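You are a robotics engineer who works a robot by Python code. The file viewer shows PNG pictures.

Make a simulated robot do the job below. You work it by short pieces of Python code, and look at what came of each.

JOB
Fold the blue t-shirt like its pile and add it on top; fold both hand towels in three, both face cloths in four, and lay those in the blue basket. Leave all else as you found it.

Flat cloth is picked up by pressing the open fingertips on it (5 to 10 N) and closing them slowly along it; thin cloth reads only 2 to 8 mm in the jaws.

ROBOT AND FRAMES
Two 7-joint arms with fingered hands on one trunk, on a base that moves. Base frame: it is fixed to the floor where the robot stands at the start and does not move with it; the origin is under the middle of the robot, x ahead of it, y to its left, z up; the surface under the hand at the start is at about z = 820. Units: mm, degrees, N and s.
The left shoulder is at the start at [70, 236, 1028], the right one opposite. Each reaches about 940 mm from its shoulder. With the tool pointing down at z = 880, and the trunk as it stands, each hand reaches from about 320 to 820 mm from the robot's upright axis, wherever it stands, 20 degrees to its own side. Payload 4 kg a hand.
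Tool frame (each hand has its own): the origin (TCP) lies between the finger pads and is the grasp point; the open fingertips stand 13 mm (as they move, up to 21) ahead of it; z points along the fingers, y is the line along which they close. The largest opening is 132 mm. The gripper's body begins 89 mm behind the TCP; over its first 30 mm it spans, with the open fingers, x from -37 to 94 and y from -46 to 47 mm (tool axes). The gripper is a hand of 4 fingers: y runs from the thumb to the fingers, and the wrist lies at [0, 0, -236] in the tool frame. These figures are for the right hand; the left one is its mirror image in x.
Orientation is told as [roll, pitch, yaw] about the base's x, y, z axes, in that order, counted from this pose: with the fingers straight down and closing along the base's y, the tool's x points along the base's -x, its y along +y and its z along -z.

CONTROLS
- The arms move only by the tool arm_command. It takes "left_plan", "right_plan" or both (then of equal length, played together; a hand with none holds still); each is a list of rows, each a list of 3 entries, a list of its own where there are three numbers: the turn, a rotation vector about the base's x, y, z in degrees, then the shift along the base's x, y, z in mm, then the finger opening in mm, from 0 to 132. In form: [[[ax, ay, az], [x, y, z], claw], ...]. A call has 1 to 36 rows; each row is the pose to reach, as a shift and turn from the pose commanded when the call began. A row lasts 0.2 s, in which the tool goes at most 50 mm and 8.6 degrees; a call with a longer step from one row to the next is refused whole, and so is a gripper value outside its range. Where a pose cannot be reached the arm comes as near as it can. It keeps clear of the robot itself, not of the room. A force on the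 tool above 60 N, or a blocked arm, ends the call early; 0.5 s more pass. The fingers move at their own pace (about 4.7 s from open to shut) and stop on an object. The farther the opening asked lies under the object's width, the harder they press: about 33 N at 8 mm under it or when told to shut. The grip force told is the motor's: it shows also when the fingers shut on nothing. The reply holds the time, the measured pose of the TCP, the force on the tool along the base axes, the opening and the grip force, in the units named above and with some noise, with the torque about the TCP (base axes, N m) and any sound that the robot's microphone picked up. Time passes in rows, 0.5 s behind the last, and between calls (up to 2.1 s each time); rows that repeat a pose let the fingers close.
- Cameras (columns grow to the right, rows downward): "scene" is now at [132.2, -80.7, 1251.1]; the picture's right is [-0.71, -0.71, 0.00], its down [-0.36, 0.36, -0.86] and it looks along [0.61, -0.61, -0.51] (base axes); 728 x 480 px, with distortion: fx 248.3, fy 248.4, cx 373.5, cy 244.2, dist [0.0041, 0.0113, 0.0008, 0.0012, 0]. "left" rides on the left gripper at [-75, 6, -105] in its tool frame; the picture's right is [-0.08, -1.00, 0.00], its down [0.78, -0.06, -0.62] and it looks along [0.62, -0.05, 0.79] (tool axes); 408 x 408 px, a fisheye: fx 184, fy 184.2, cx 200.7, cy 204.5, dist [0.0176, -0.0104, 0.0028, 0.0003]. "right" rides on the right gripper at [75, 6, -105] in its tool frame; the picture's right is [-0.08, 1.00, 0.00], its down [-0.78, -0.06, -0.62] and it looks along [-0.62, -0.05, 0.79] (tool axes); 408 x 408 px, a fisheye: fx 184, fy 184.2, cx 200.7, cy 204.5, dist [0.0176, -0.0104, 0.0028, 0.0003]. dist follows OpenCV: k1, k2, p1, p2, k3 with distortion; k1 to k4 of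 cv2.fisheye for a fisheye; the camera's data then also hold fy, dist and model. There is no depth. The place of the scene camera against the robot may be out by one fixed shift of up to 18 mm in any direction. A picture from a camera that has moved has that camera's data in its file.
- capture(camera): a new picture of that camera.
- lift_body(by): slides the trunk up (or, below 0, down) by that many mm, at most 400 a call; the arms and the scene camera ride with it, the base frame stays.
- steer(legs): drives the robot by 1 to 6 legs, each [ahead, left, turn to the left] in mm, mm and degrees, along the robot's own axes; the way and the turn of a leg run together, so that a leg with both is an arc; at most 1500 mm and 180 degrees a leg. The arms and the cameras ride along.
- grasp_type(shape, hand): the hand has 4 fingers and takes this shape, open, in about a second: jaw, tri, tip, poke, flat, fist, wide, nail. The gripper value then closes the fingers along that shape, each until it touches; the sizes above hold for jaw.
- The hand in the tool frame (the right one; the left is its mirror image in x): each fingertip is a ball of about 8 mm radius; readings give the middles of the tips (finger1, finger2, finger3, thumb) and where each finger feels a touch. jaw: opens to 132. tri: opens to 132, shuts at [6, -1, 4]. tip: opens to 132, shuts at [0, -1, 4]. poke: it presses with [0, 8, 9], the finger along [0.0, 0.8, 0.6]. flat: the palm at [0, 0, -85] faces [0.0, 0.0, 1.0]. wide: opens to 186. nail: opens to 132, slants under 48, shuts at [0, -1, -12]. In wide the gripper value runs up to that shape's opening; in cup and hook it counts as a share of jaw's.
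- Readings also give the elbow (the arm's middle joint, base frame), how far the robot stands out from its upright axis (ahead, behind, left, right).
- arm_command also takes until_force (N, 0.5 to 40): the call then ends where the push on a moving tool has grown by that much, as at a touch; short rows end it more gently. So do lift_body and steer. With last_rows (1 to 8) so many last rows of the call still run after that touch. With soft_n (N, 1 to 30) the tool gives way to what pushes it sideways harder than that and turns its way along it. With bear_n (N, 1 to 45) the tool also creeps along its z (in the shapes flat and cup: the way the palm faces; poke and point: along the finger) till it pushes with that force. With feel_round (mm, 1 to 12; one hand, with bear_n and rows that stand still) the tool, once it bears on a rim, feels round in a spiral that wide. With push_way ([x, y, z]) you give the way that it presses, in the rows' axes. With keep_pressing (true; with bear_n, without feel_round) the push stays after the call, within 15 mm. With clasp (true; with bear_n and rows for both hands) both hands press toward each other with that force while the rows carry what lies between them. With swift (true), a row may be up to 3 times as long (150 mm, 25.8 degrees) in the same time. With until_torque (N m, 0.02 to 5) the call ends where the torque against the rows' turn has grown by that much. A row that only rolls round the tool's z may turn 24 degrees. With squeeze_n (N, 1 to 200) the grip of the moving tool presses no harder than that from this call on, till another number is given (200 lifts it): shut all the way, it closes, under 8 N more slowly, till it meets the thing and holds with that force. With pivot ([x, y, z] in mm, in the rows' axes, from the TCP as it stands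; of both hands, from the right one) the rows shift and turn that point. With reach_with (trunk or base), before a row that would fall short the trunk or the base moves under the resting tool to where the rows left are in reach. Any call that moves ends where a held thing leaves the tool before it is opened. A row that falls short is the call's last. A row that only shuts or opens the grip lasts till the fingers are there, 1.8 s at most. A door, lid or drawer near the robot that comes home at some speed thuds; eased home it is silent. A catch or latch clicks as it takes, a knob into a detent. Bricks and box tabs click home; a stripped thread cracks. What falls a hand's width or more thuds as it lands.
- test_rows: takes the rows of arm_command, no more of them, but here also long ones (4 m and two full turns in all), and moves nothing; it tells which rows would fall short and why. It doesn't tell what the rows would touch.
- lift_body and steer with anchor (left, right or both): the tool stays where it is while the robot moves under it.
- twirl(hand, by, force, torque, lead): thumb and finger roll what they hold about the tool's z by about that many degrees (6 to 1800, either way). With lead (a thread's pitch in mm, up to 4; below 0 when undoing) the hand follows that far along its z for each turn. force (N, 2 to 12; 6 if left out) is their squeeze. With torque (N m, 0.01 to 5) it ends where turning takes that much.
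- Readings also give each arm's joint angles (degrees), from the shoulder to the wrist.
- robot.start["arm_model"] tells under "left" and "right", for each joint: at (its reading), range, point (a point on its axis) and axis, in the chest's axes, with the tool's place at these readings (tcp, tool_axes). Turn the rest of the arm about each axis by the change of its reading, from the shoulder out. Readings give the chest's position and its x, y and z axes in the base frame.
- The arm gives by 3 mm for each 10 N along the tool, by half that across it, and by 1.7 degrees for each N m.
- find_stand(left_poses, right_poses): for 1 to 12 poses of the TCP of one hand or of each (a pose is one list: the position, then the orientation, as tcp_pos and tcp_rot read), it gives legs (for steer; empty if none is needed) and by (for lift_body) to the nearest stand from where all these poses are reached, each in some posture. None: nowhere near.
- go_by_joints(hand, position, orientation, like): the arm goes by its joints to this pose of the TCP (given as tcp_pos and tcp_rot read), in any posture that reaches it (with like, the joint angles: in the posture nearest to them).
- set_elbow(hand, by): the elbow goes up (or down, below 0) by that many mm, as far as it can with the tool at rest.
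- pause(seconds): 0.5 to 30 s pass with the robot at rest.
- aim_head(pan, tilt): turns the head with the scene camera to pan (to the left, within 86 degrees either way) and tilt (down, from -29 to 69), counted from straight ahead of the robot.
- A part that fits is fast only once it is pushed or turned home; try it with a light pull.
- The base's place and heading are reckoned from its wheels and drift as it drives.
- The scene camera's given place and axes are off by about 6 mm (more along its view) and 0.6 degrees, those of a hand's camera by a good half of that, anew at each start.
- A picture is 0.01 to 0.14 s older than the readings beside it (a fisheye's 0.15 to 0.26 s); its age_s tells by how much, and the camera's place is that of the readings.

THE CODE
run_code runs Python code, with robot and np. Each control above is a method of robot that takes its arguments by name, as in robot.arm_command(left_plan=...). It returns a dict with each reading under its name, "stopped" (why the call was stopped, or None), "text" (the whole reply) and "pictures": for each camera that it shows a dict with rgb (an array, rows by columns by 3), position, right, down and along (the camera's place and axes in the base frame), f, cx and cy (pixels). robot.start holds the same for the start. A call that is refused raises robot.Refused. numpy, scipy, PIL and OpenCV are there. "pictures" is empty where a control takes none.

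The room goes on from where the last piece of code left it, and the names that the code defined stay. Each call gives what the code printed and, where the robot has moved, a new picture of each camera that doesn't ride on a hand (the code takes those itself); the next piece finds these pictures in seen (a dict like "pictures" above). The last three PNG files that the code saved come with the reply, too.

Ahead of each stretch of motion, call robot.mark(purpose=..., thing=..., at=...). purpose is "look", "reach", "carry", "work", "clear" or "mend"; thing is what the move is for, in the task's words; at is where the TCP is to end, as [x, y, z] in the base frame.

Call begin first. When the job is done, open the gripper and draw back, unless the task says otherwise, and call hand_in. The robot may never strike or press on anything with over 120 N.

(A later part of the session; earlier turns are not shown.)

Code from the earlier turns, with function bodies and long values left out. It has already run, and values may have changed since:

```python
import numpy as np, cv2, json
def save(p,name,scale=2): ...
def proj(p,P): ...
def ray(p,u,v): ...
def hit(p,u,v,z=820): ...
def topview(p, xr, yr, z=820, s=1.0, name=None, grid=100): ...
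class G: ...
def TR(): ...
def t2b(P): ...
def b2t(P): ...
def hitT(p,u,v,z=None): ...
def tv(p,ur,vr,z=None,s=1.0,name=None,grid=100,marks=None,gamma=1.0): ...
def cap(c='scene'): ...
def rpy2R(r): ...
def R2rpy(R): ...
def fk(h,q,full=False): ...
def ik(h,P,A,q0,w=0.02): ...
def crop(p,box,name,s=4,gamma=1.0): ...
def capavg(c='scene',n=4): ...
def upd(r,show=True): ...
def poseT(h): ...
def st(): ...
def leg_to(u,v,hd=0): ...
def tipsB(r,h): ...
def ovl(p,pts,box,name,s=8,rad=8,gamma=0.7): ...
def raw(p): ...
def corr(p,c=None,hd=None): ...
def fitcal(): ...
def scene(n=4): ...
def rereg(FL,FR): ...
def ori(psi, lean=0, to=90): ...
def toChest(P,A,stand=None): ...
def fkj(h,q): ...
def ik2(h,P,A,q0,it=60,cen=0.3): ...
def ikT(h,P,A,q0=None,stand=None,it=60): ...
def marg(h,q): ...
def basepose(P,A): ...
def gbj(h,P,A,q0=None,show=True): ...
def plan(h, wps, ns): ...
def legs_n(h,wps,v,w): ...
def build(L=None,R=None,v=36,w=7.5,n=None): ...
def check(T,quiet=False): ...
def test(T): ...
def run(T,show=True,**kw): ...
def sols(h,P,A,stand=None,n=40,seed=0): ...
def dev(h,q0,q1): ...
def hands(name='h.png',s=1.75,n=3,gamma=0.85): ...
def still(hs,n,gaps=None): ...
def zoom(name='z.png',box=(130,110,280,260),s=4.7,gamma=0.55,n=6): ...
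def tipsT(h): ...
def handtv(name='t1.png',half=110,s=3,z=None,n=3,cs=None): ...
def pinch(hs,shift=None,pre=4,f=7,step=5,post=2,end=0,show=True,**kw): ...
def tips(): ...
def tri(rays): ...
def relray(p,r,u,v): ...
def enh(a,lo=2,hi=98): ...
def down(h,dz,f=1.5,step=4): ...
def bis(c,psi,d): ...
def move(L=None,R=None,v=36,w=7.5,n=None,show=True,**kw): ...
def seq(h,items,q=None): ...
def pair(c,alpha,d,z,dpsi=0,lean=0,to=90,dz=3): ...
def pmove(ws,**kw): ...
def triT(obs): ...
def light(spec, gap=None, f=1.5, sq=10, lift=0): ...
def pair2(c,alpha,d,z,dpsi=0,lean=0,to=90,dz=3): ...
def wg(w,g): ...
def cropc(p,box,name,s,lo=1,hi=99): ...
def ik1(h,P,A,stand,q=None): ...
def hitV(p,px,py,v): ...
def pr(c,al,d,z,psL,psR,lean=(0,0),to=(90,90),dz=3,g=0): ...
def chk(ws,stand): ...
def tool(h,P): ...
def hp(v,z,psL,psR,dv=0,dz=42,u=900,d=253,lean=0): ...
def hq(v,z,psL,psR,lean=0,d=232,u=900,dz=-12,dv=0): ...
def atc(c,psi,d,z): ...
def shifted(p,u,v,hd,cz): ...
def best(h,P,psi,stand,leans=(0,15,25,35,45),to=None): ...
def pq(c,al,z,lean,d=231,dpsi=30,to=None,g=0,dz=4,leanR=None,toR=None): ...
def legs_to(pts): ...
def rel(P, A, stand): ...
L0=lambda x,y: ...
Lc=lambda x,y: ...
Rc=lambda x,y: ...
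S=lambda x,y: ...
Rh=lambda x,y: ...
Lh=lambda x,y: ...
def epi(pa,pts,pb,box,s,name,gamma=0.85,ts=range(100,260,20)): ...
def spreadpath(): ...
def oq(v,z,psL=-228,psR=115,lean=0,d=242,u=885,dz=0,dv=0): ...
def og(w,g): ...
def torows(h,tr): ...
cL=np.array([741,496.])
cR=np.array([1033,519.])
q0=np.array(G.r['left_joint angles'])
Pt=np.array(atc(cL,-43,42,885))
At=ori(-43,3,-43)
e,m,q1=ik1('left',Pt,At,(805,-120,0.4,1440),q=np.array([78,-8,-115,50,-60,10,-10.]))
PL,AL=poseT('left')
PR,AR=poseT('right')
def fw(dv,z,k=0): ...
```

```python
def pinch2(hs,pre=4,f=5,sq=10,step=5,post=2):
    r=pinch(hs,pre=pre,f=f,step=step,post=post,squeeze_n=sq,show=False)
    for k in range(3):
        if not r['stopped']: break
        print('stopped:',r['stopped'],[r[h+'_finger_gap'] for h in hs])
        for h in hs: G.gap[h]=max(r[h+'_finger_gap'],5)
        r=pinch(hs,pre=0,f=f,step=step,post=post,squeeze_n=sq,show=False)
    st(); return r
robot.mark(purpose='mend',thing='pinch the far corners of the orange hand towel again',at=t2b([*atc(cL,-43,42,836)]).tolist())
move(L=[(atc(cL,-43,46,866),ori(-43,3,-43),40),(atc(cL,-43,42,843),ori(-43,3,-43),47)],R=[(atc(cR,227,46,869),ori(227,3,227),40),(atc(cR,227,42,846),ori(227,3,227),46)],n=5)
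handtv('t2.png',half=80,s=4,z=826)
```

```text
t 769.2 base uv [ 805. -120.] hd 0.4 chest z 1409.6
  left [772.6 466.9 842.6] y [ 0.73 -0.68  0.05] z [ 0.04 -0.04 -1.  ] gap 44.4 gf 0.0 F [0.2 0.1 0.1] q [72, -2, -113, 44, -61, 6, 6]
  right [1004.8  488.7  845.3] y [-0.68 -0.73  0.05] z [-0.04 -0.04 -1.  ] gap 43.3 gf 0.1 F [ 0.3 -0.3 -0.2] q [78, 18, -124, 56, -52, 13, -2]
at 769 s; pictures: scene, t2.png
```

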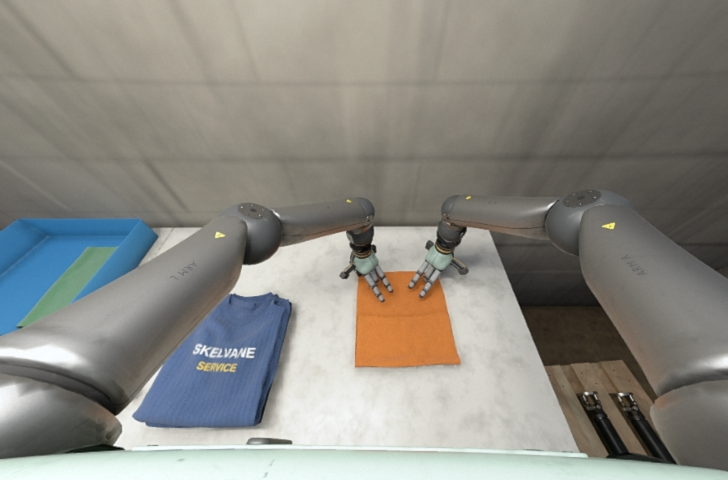

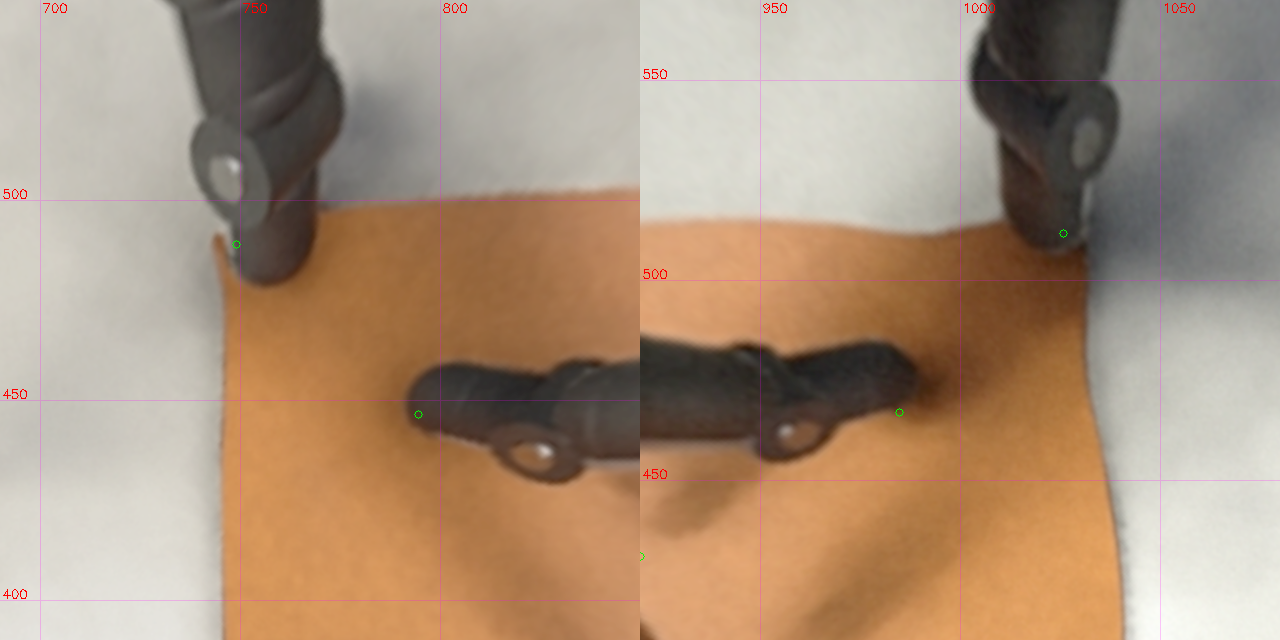

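```python
move(L=[(atc(cL,-43,46,838),ori(-43,3,-43),47)],R=[(atc(cR,227,46,842),ori(227,3,227),46)],n=2,show=False)
pinch2(['left','right'],pre=3,f=5,sq=10)
hands('h.png',n=1)
```

```text
stopped: stopped in row 5 (left hand): the held thing left the tool; the commanded pose is now the measured one [36.3, 35.4]
t 776.6 base uv [ 805. -120.] hd 0.4 chest z 1409.8
  left [775.1 465.3 831.8] y [ 0.73 -0.68  0.05] z [ 0.04 -0.03 -1.  ] gap 4.4 gf 10.6 F [-0.7  0.6  5.3] q [71, -3, -114, 41, -60, 6, 5]
  right [1001.4  485.5  836.4] y [-0.68 -0.73  0.05] z [-0.03 -0.04 -1.  ] gap 8.4 gf 10.1 F [ 1.  -0.1  5.2] q [77, 18, -123, 55, -52, 12, -2]
at 777 s; pictures: scene, h.png
```

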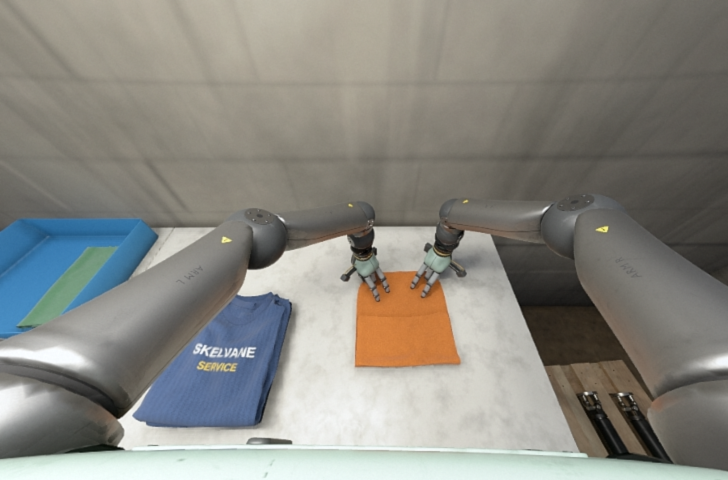

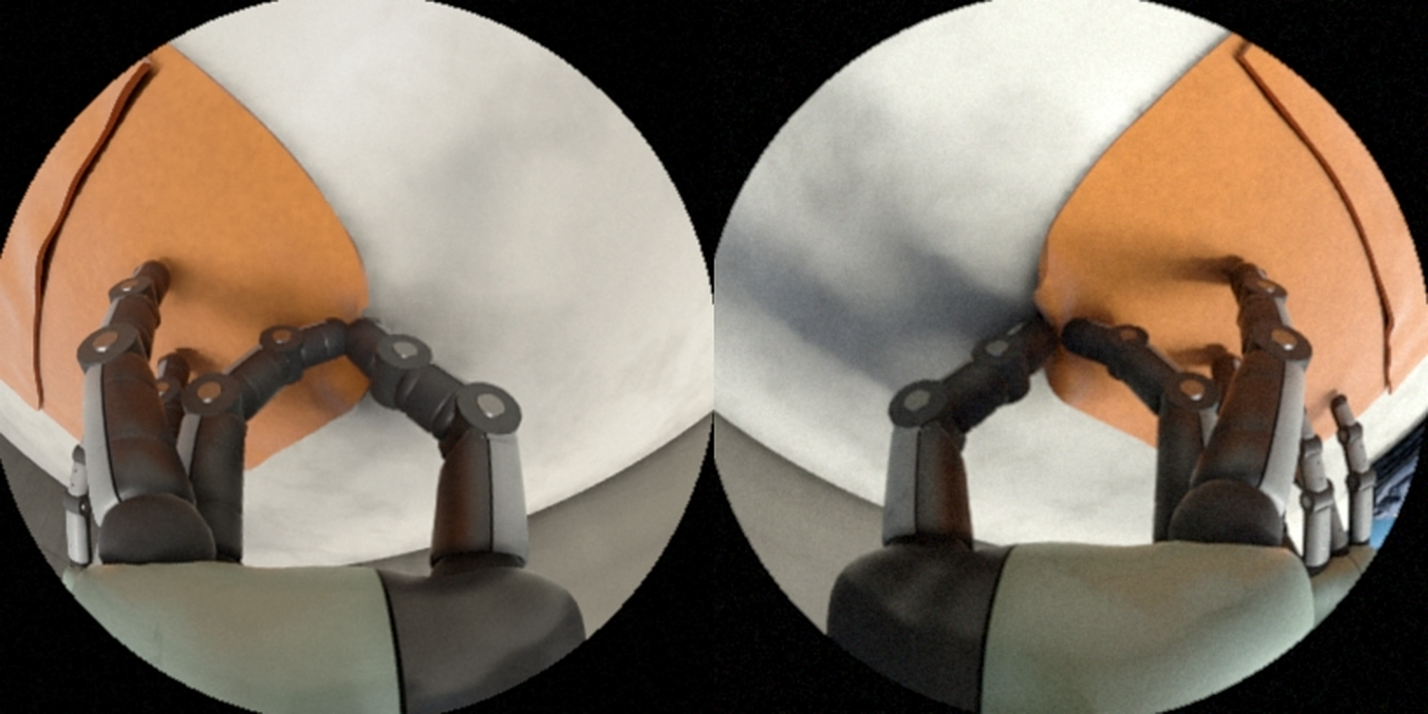

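```python
PL,AL=poseT('left'); PR,AR=poseT('right')
robot.mark(purpose='work',thing='fold the far third of the orange hand towel',at=t2b([896,242,862]).tolist())
def fw(dv,z,k=0): return ((PL[0]-dv*0.034-k,PL[1]+dv,z),AL,0),((PR[0]-dv*0.036+k,PR[1]+dv,z+3),AR,0)
pmove([fw(-6,853),fw(-26,883)],v=14)
hands('h.png',n=1)
```

```text
STOPPED: stopped in row 4 (left hand): the held thing left the tool; the commanded pose is now the measured one
t 777.7 base uv [ 805. -120.] hd 0.4 chest z 1409.5
  left [775.1 453.2 861.5] y [ 0.73 -0.68  0.05] z [ 0.04 -0.03 -1.  ] gap 0.0 gf 4.4 F [ 0.3  0.1 -0.1] q [74, 2, -110, 54, -63, 2, 10]
  right [1001.3  473.6  864.8] y [-0.68 -0.73  0.05] z [-0.03 -0.04 -1.  ] gap 8.1 gf 10.2 F [ 0.2 -0.3 -0.3] q [81, 22, -122, 65, -54, 9, 1]
   > stopped in row 4 (left hand): the held thing left the tool; the commanded pose is now the measured one
at 778 s; pictures: scene, h.png
```

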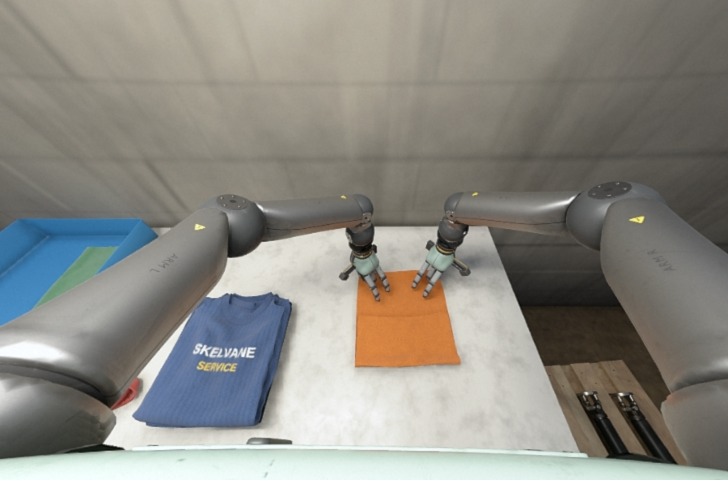

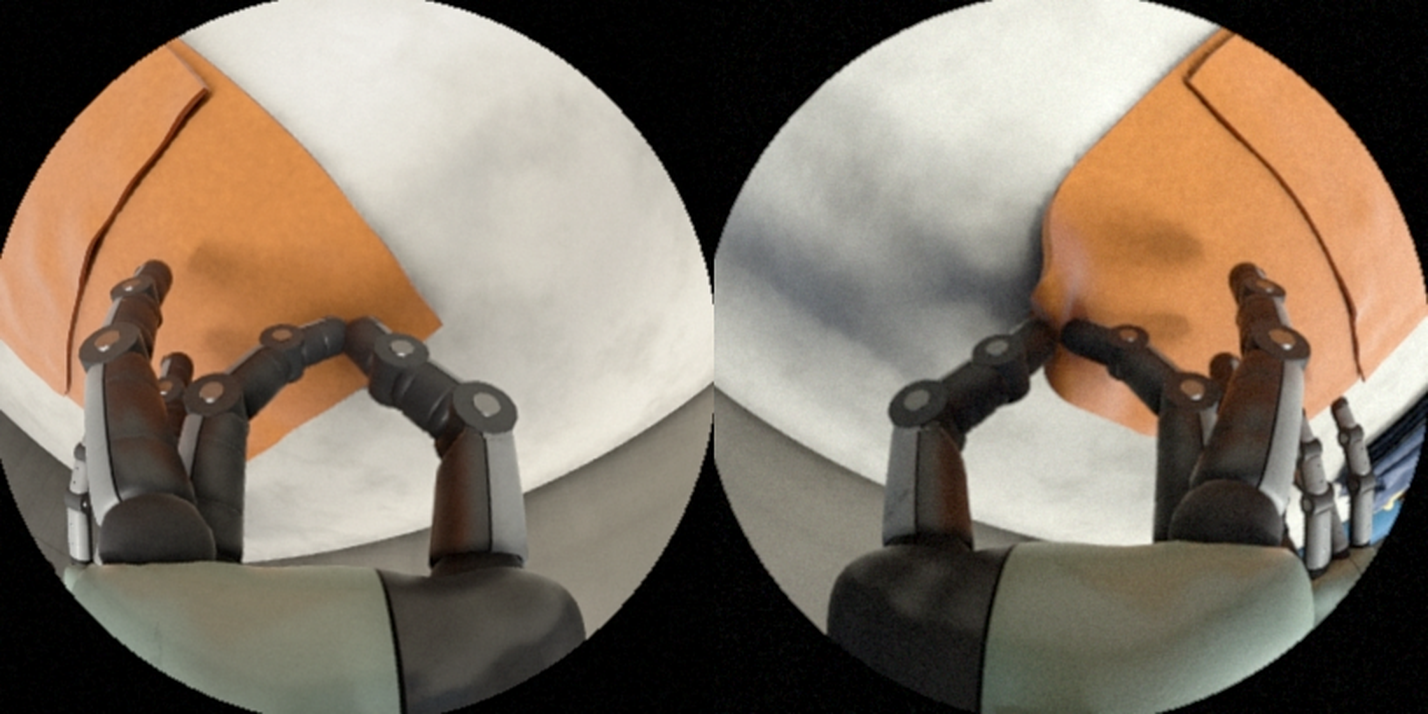

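```python
G.L=capavg('left',2)
tv(G.L,(700,860),(390,550),z=826,s=5,name='t1.png',grid=20,gamma=0.8,marks=list(tipsT('left')))
print(hitT(G.L,443/1.75,325/1.75,826).round())
```

```text
[747. 490. 826.]
at 778 s; pictures: t1.png
```

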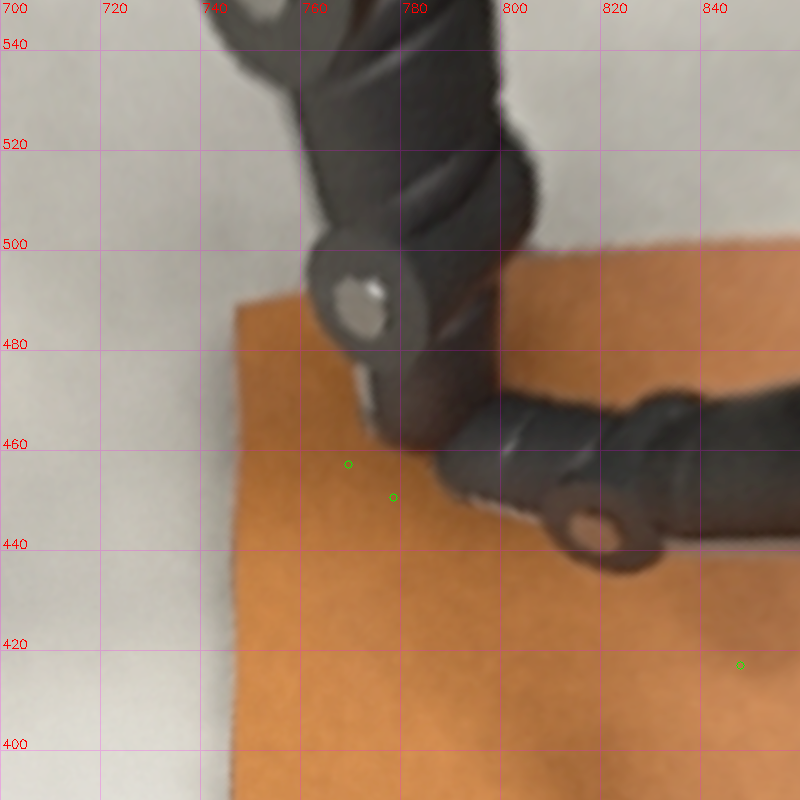

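```python
cL=np.array([747,490.])
robot.mark(purpose='mend',thing='pinch the far left corner of the orange hand towel again',at=t2b([*atc(cL,-43,49,834)]).tolist())
move(L=[(atc(cL,-43,49,858),ori(-43,3,-43),44),(atc(cL,-43,49,839),ori(-43,3,-43),54)],n=4,show=False)
G.L0=capavg('left',1)
pinch2(['left'],pre=3,f=5,sq=12)
hands('h.png',n=1); tv(G.L0,(700,860),(390,550),z=826,s=4,name='t1.png',grid=20,gamma=0.8);
```

```text
stopped: stopped in row 5 (left hand): the held thing left the tool; the commanded pose is now the measured one [44.2]
t 785.5 base uv [ 805. -120.] hd 0.4 chest z 1409.7
  left [783.6 457.7 832.1] y [ 0.73 -0.68  0.05] z [ 0.04 -0.03 -1.  ] gap 5.5 gf 12.0 F [-0.7  0.7  4.9] q [70, -3, -112, 43, -61, 4, 7]
  right [1001.3  473.3  864.7] y [-0.68 -0.73  0.05] z [-0.03 -0.04 -1.  ] gap 8.1 gf 10.7 F [ 0.2 -0.6 -0.2] q [81, 22, -122, 65, -54, 9, 1]
at 786 s; pictures: scene, h.png, t1.png
```

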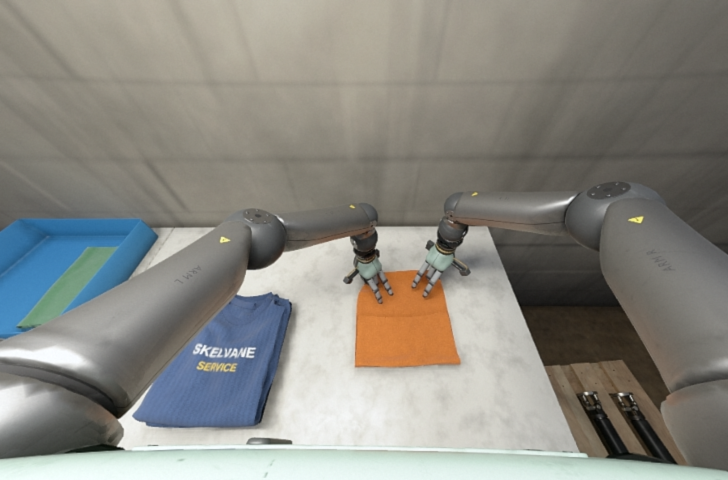

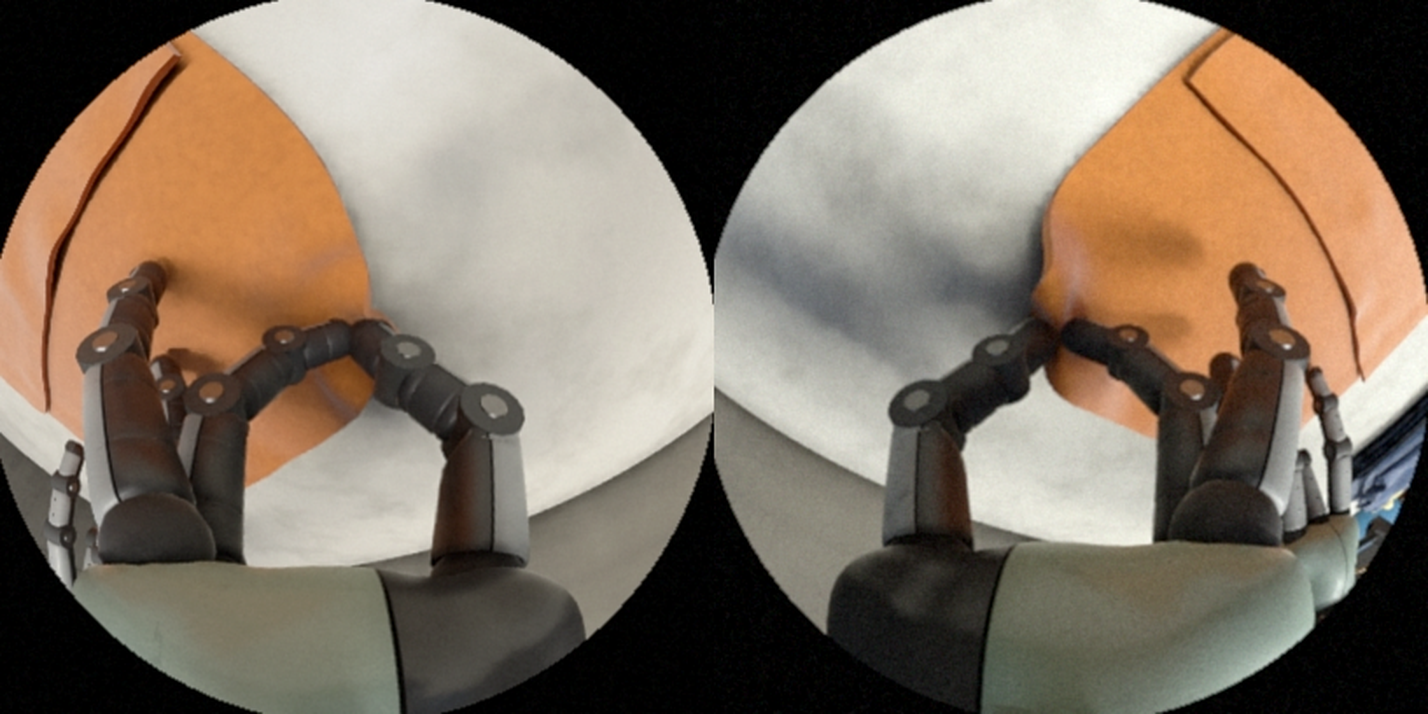

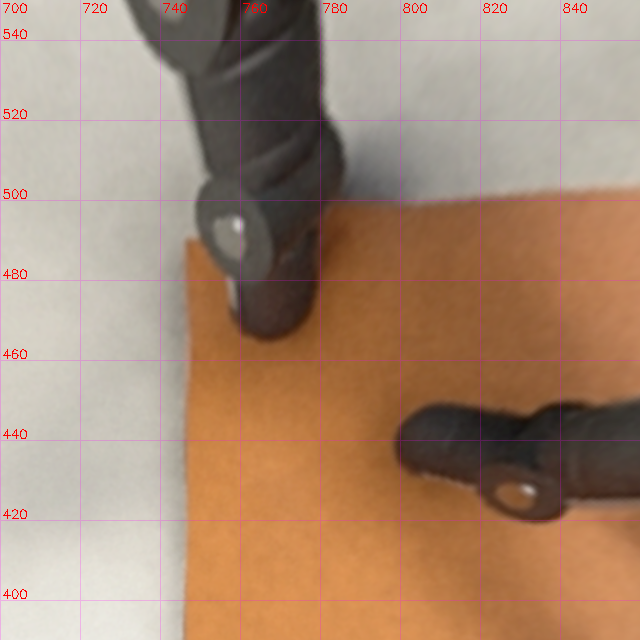

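```python
PL,AL=poseT('left')
robot.mark(purpose='work',thing='fold the far third of the orange hand towel',at=t2b([896,242,862]).tolist())
move(L=[(PL+[0,-1,10],AL,0),(PL+[0,-8,30],AL,0)],v=8)
hands('h.png',n=1)
```

```text
STOPPED: stopped in row 4 (left hand): the held thing left the tool; the commanded pose is now the measured one
t 786.6 base uv [ 805. -120.] hd 0.4 chest z 1409.6
  left [783.2 453.3 850.6] y [ 0.73 -0.68  0.05] z [ 0.04 -0.03 -1.  ] gap 0.0 gf 0.8 F [0.3 0.  0.2] q [72, 0, -110, 50, -62, 2, 9]
  right [1001.3  473.6  864.7] y [-0.68 -0.73  0.05] z [-0.03 -0.04 -1.  ] gap 8.1 gf 9.6 F [ 0.4 -0.6 -0.2] q [81, 22, -122, 65, -54, 9, 1]
   > stopped in row 4 (left hand): the held thing left the tool; the commanded pose is now the measured one
at 787 s; pictures: scene, h.png
```

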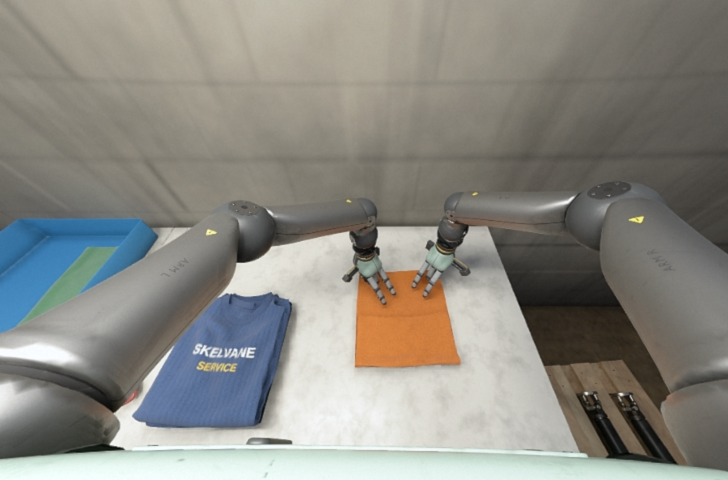

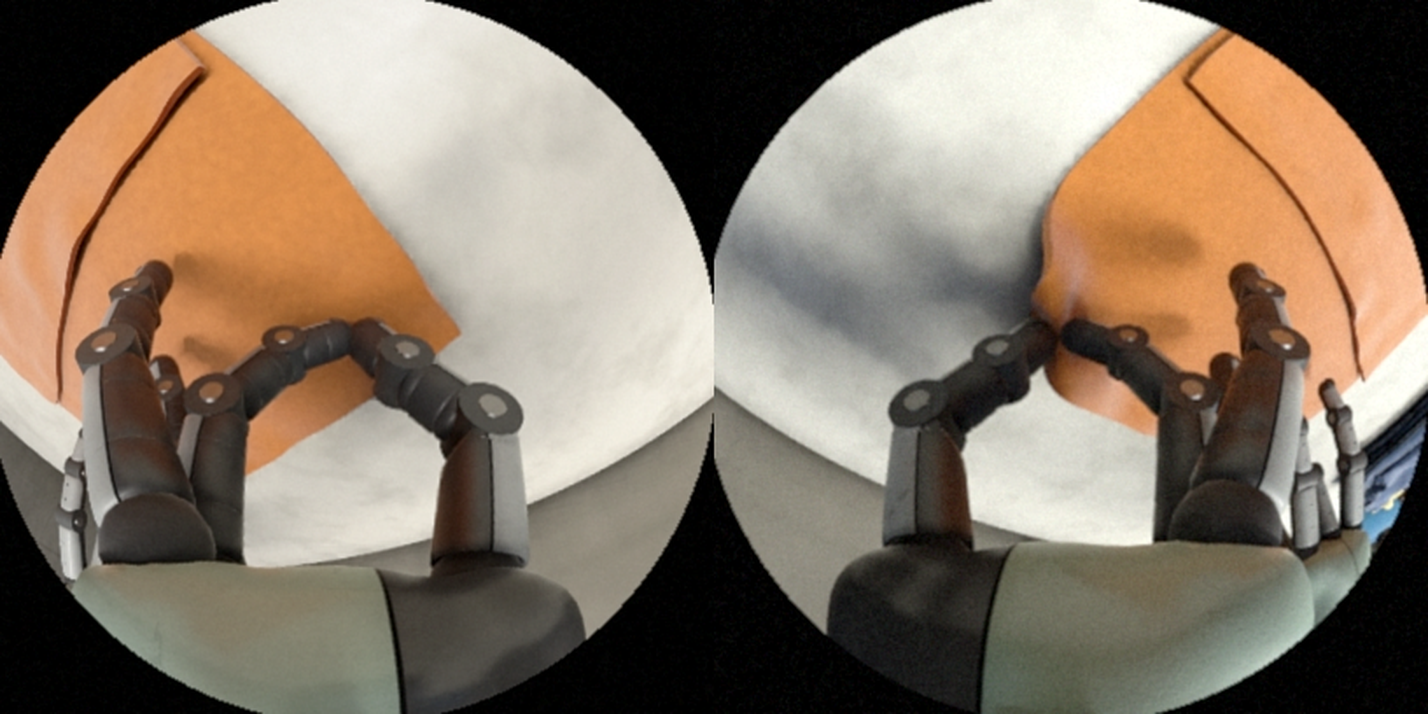

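```python
G.L=capavg('left',2); c=hitT(G.L,461/1.75,333/1.75,826); print(c.round()); cL=c[:2]
robot.mark(purpose='mend',thing='pinch the far left corner of the orange hand towel again',at=t2b([*atc(cL,-43,45,834)]).tolist())
A=ori(-43,-0.5,-43)
move(L=[(atc(cL,-43,45,852),A,44),(atc(cL,-43,45,838),A,50)],n=4,show=False)
print(np.array(tipsT('left')).round(1))
pinch2(['left'],pre=3,f=7,sq=12)
hands('h.png',n=1)
```

```text
[748. 492. 826.]
[[840.1 375.6 848.1]
 [799.8 445.1 832.7]
 [870.  409.9 846.6]
 [762.  479.7 834.2]]
t 796.0 base uv [ 805. -120.] hd 0.4 chest z 1409.9
  left [781.7 462.4 831. ] y [ 0.73 -0.68 -0.01] z [-0.    0.01 -1.  ] gap 6.8 gf 11.8 F [0.2 0.1 8.4] q [70, -4, -113, 43, -61, 1, 7]
  right [1001.5  473.4  864.8] y [-0.68 -0.73  0.05] z [-0.03 -0.04 -1.  ] gap 8.1 gf 10.3 F [-0.  -0.5 -0.1] q [81, 22, -122, 65, -54, 9, 1]
at 796 s; pictures: scene, h.png
```

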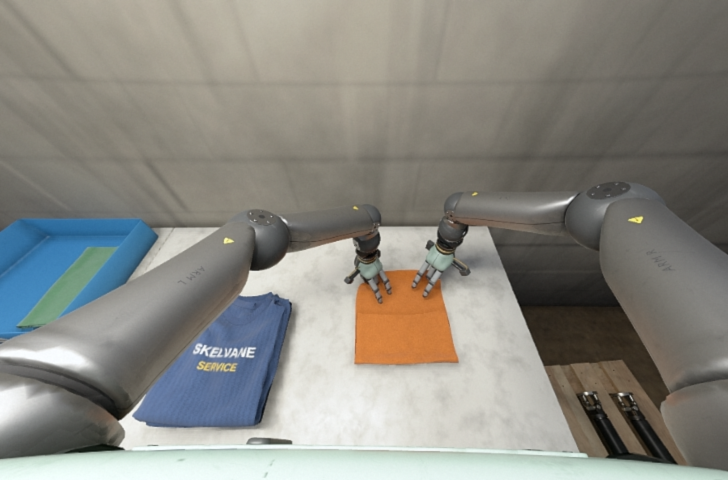

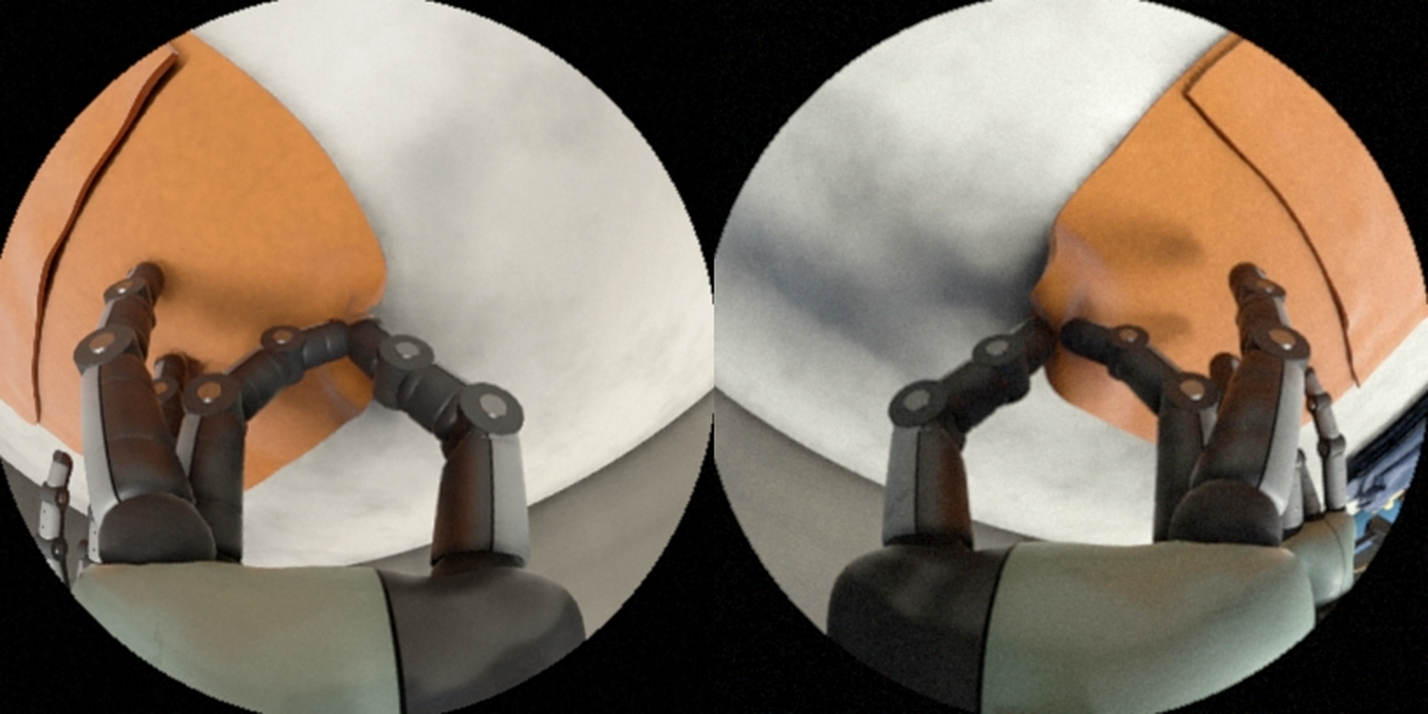

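```python
PL,AL=poseT('left')
robot.mark(purpose='work',thing='fold the far third of the orange hand towel',at=t2b([896,242,862]).tolist())
move(L=[(PL+[0,-1,10],AL,0),(PL+[0,-8,31],AL,0)],v=8)
hands('h.png',n=1)
p=scene(2); tv(p,(680,1120),(100,600),z=830,s=1.8,name='t1.png',grid=50,gamma=0.9);
```

```text
STOPPED: stopped in row 5 (left hand): the held thing left the tool; the commanded pose is now the measured one
t 797.3 base uv [ 805. -120.] hd 0.4 chest z 1409.5
  left [780.8 455.6 856.1] y [ 0.73 -0.68 -0.01] z [-0.01  0.01 -1.  ] gap 0.0 gf 3.9 F [ 0.1 -0.1  0.2] q [73, 0, -110, 52, -64, -2, 11]
  right [1001.3  473.6  864.7] y [-0.68 -0.73  0.05] z [-0.03 -0.04 -1.  ] gap 8.1 gf 9.6 F [ 0.4 -0.5  0. ] q [81, 22, -122, 65, -54, 9, 1]
   > stopped in row 5 (left hand): the held thing left the tool; the commanded pose is now the measured one
at 797 s; pictures: scene, h.png, t1.png
```

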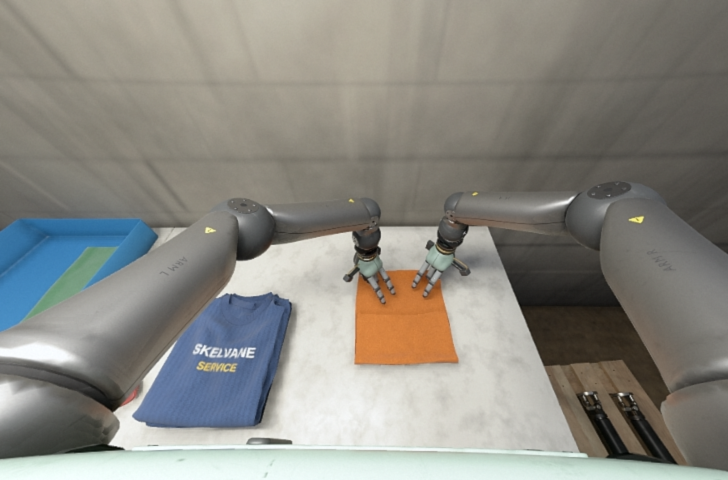

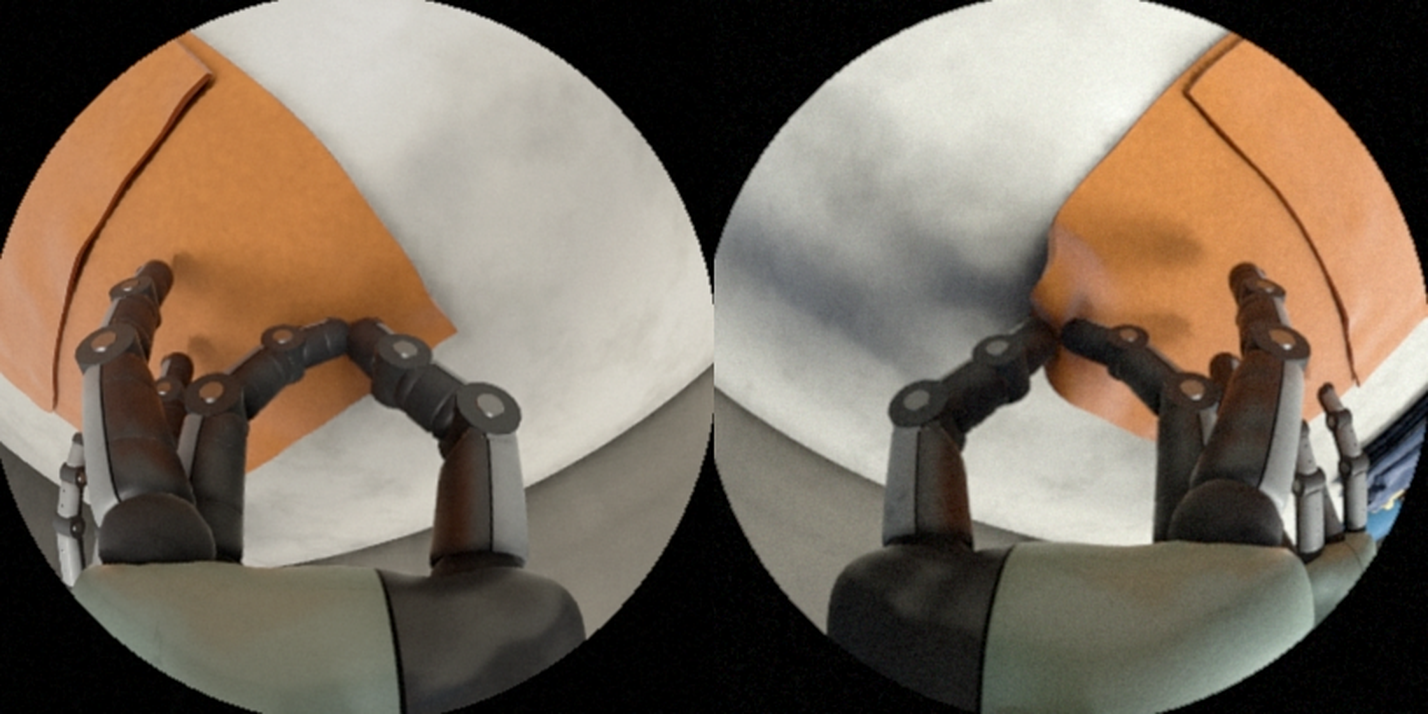

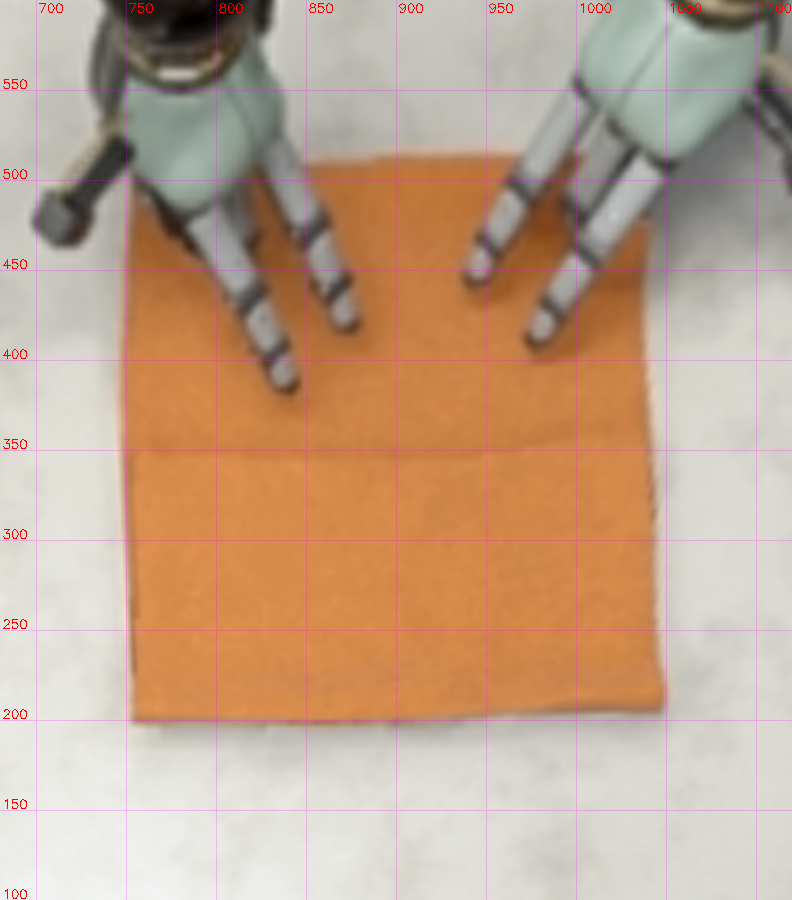

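```python
G.L=capavg('left',2); c=hitT(G.L,457/1.75,331/1.75,826); print(c.round()); cL=c[:2]
def pinch3(specs,f=7,sq=12,step=3.5,pre=3,post=3,r0=1.0,r1=3.5):
    # specs: {hand: psi}; closes while rolling so that the two tips stay level and the idle fingers clear
    for k in range(4):
        g0={h:(G.gap[h] if k==0 else max(G.r[h+'_finger_gap'],4)) for h in specs}
        n=int(np.ceil(max(g0.values())/step)); T={}
        for h,psi in specs.items():
            P,A=poseT(h); rl=lambda g: r1+(r0-r1)*min(1,g/35.)
            T[h]=[(P,ori(psi,rl(g0[h]),psi),g0[h])]*(pre if k==0 else 0)+[(P,ori(psi,rl(g0[h]*(1-(i+1)/n)),psi),g0[h]*(1-(i+1)/n)) for i in range(n)]+[(P,ori(psi,r1,psi),0)]*post
        r=run(T,False,bear_n=f,squeeze_n=sq)
        if not r['stopped']: break
        print('stopped:',r['stopped'],[r[h+'_finger_gap'] for h in specs])
    st(); return r
Pt=np.array([cL[0]+13,cL[1]-38,838])
robot.mark(purpose='mend',thing='pinch the far left corner of the orange hand towel again',at=t2b(Pt).tolist())
A=ori(-88,1,-88)
move(L=[(Pt+[0,0,14],A,44),(Pt,A,48)],n=4,show=False)
G.L0=capavg('left',1); print(np.array(tipsT('left')).round(1))
tv(G.L0,(700,860),(390,550),z=826,s=4,name='t1.png',grid=20,gamma=0.8,marks=list(tipsT('left')));
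```

```text
[746. 500. 826.]
[[739.5 358.  852.6]
 [760.7 434.5 833.5]
 [785.9 361.8 848.5]
 [758.  489.2 833.2]]
at 800 s; pictures: scene, t1.png
```

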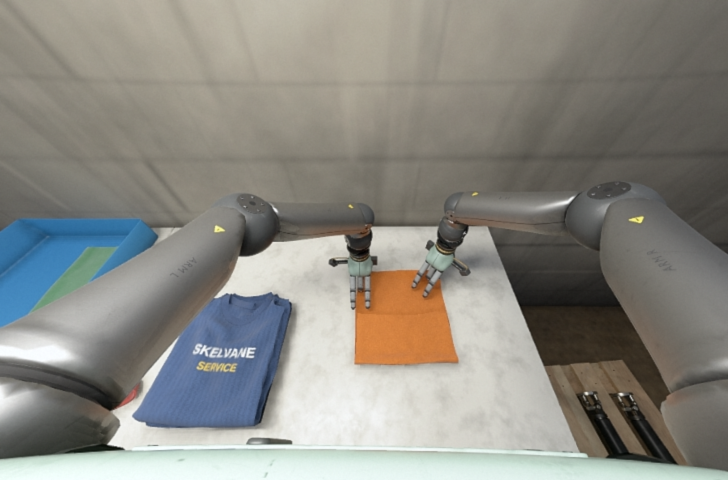

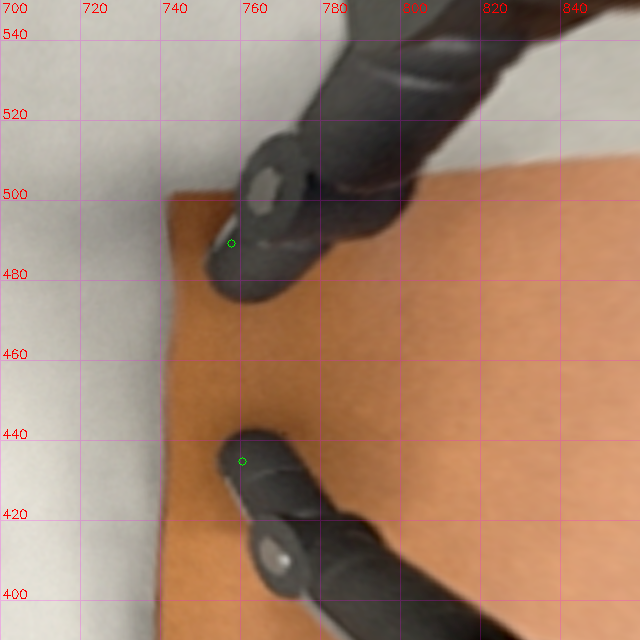

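```python
move(L=[((754,464,841),A,48)],n=2,show=False)
print(np.array(tipsT('left')).round(1))
pinch3({'left':-88},f=7,sq=12)
hands('h.png',n=1); crop(G.L,(140,120,270,260),'t1.png',6,0.7)
```

```text
[[734.3 360.6 855.7]
 [755.8 432.  836.4]
 [780.7 364.5 852. ]
 [753.3 498.6 836.8]]
t 806.9 base uv [ 805. -120.] hd 0.4 chest z 1409.9
  left [754.8 466.6 832.2] y [ 0.03 -1.    0.05] z [ 0.   -0.05 -1.  ] gap 11.0 gf 12.0 F [0.4 1.  7.9] q [74, -4, -124, 42, -57, 14, -34]
  right [1001.3  473.3  864.6] y [-0.68 -0.73  0.05] z [-0.03 -0.04 -1.  ] gap 8.1 gf 10.2 F [ 0.5 -0.4 -0.1] q [81, 22, -122, 65, -54, 9, 1]
at 807 s; pictures: scene, h.png, t1.png
```

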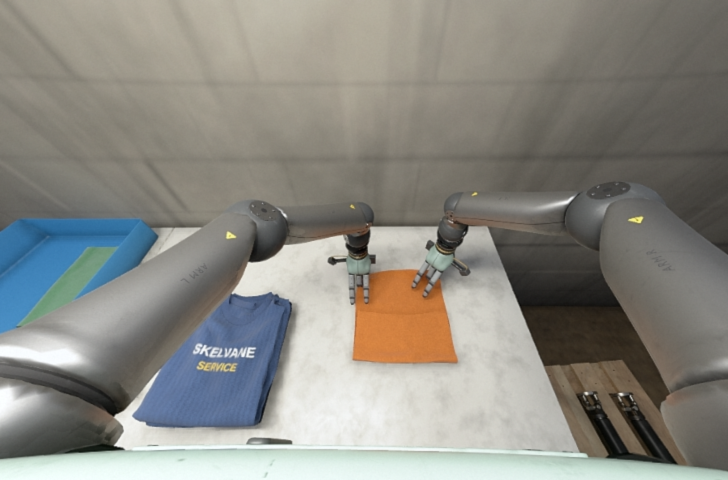

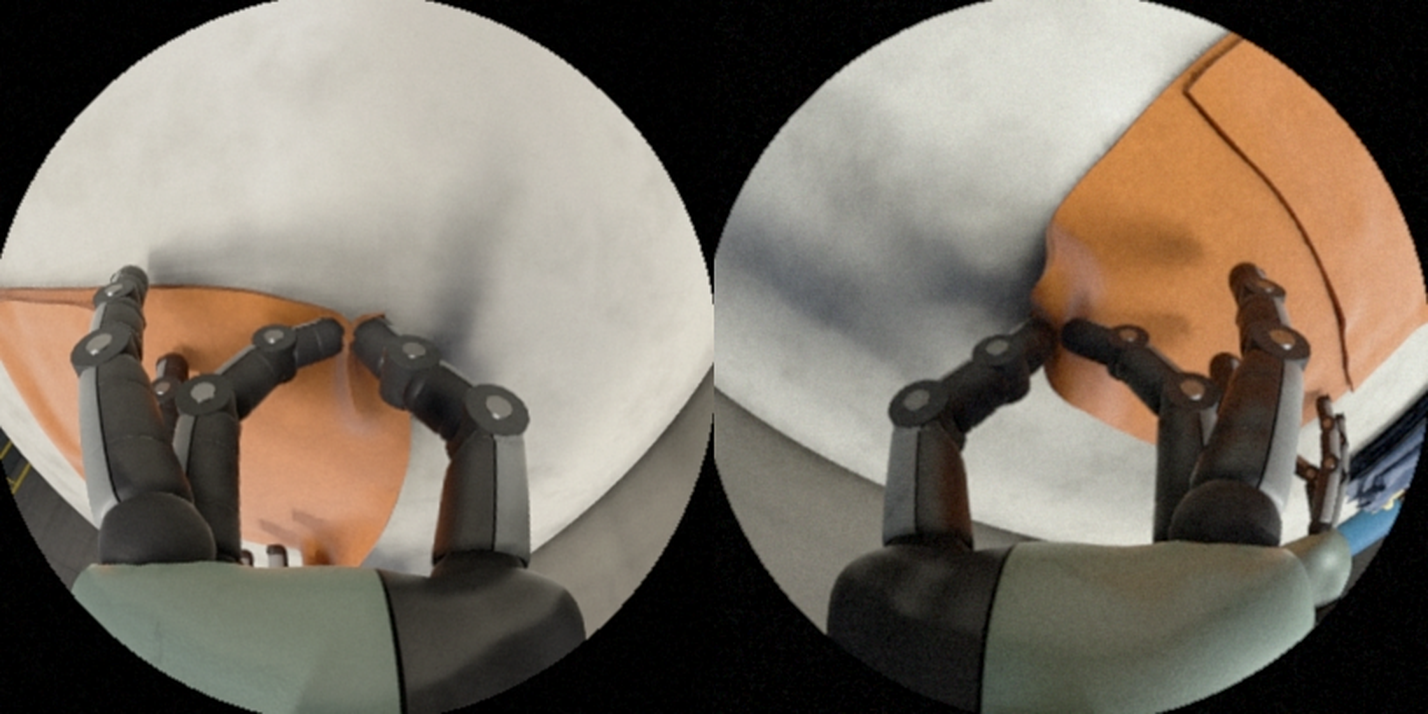

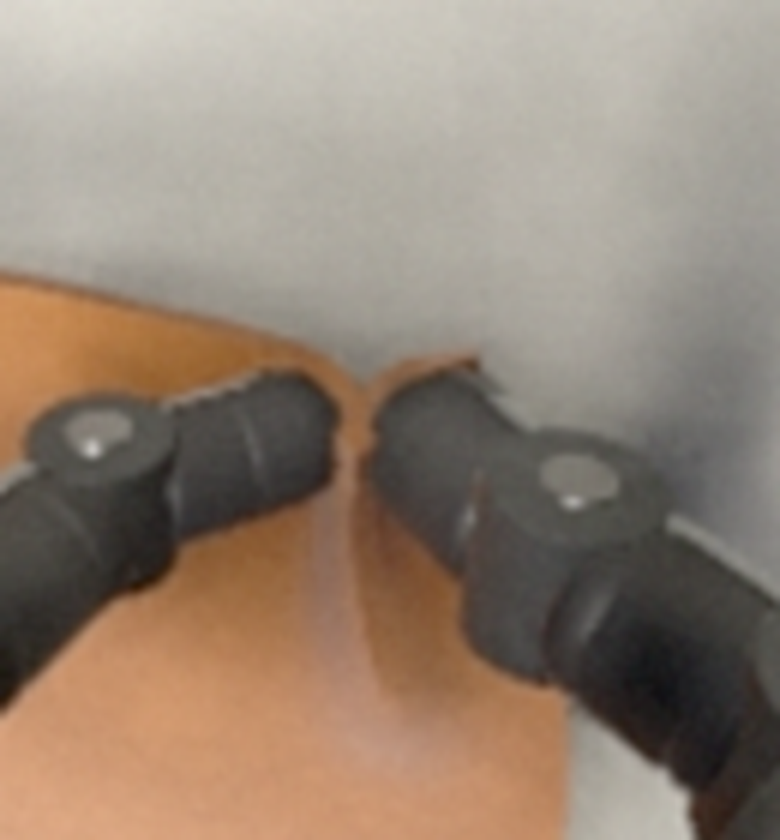

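```python
PL,AL=poseT('left')
robot.mark(purpose='work',thing='fold the far third of the orange hand towel',at=t2b([890,250,862]).tolist())
move(L=[(PL+[1,-1,10],AL,0),(PL+[3,-8,31],AL,0)],v=9)
hands('h.png',n=1)
p=scene(2); tv(p,(680,1120),(100,600),z=830,s=1.8,name='t1.png',grid=50,gamma=0.9);
```

```text
t 808.5 base uv [ 805. -120.] hd 0.4 chest z 1409.4
  left [756.8 456.8 860.5] y [ 0.03 -1.    0.06] z [ 0.   -0.06 -1.  ] gap 10.1 gf 12.0 F [ 0.3 -0.1  0.3] q [78, 0, -121, 53, -59, 10, -30]
  right [1001.3  473.6  864.6] y [-0.68 -0.73  0.05] z [-0.03 -0.04 -1.  ] gap 8.1 gf 9.6 F [ 0.5 -0.4  0.1] q [81, 22, -122, 65, -54, 9, 1]
at 808 s; pictures: scene, h.png, t1.png
```

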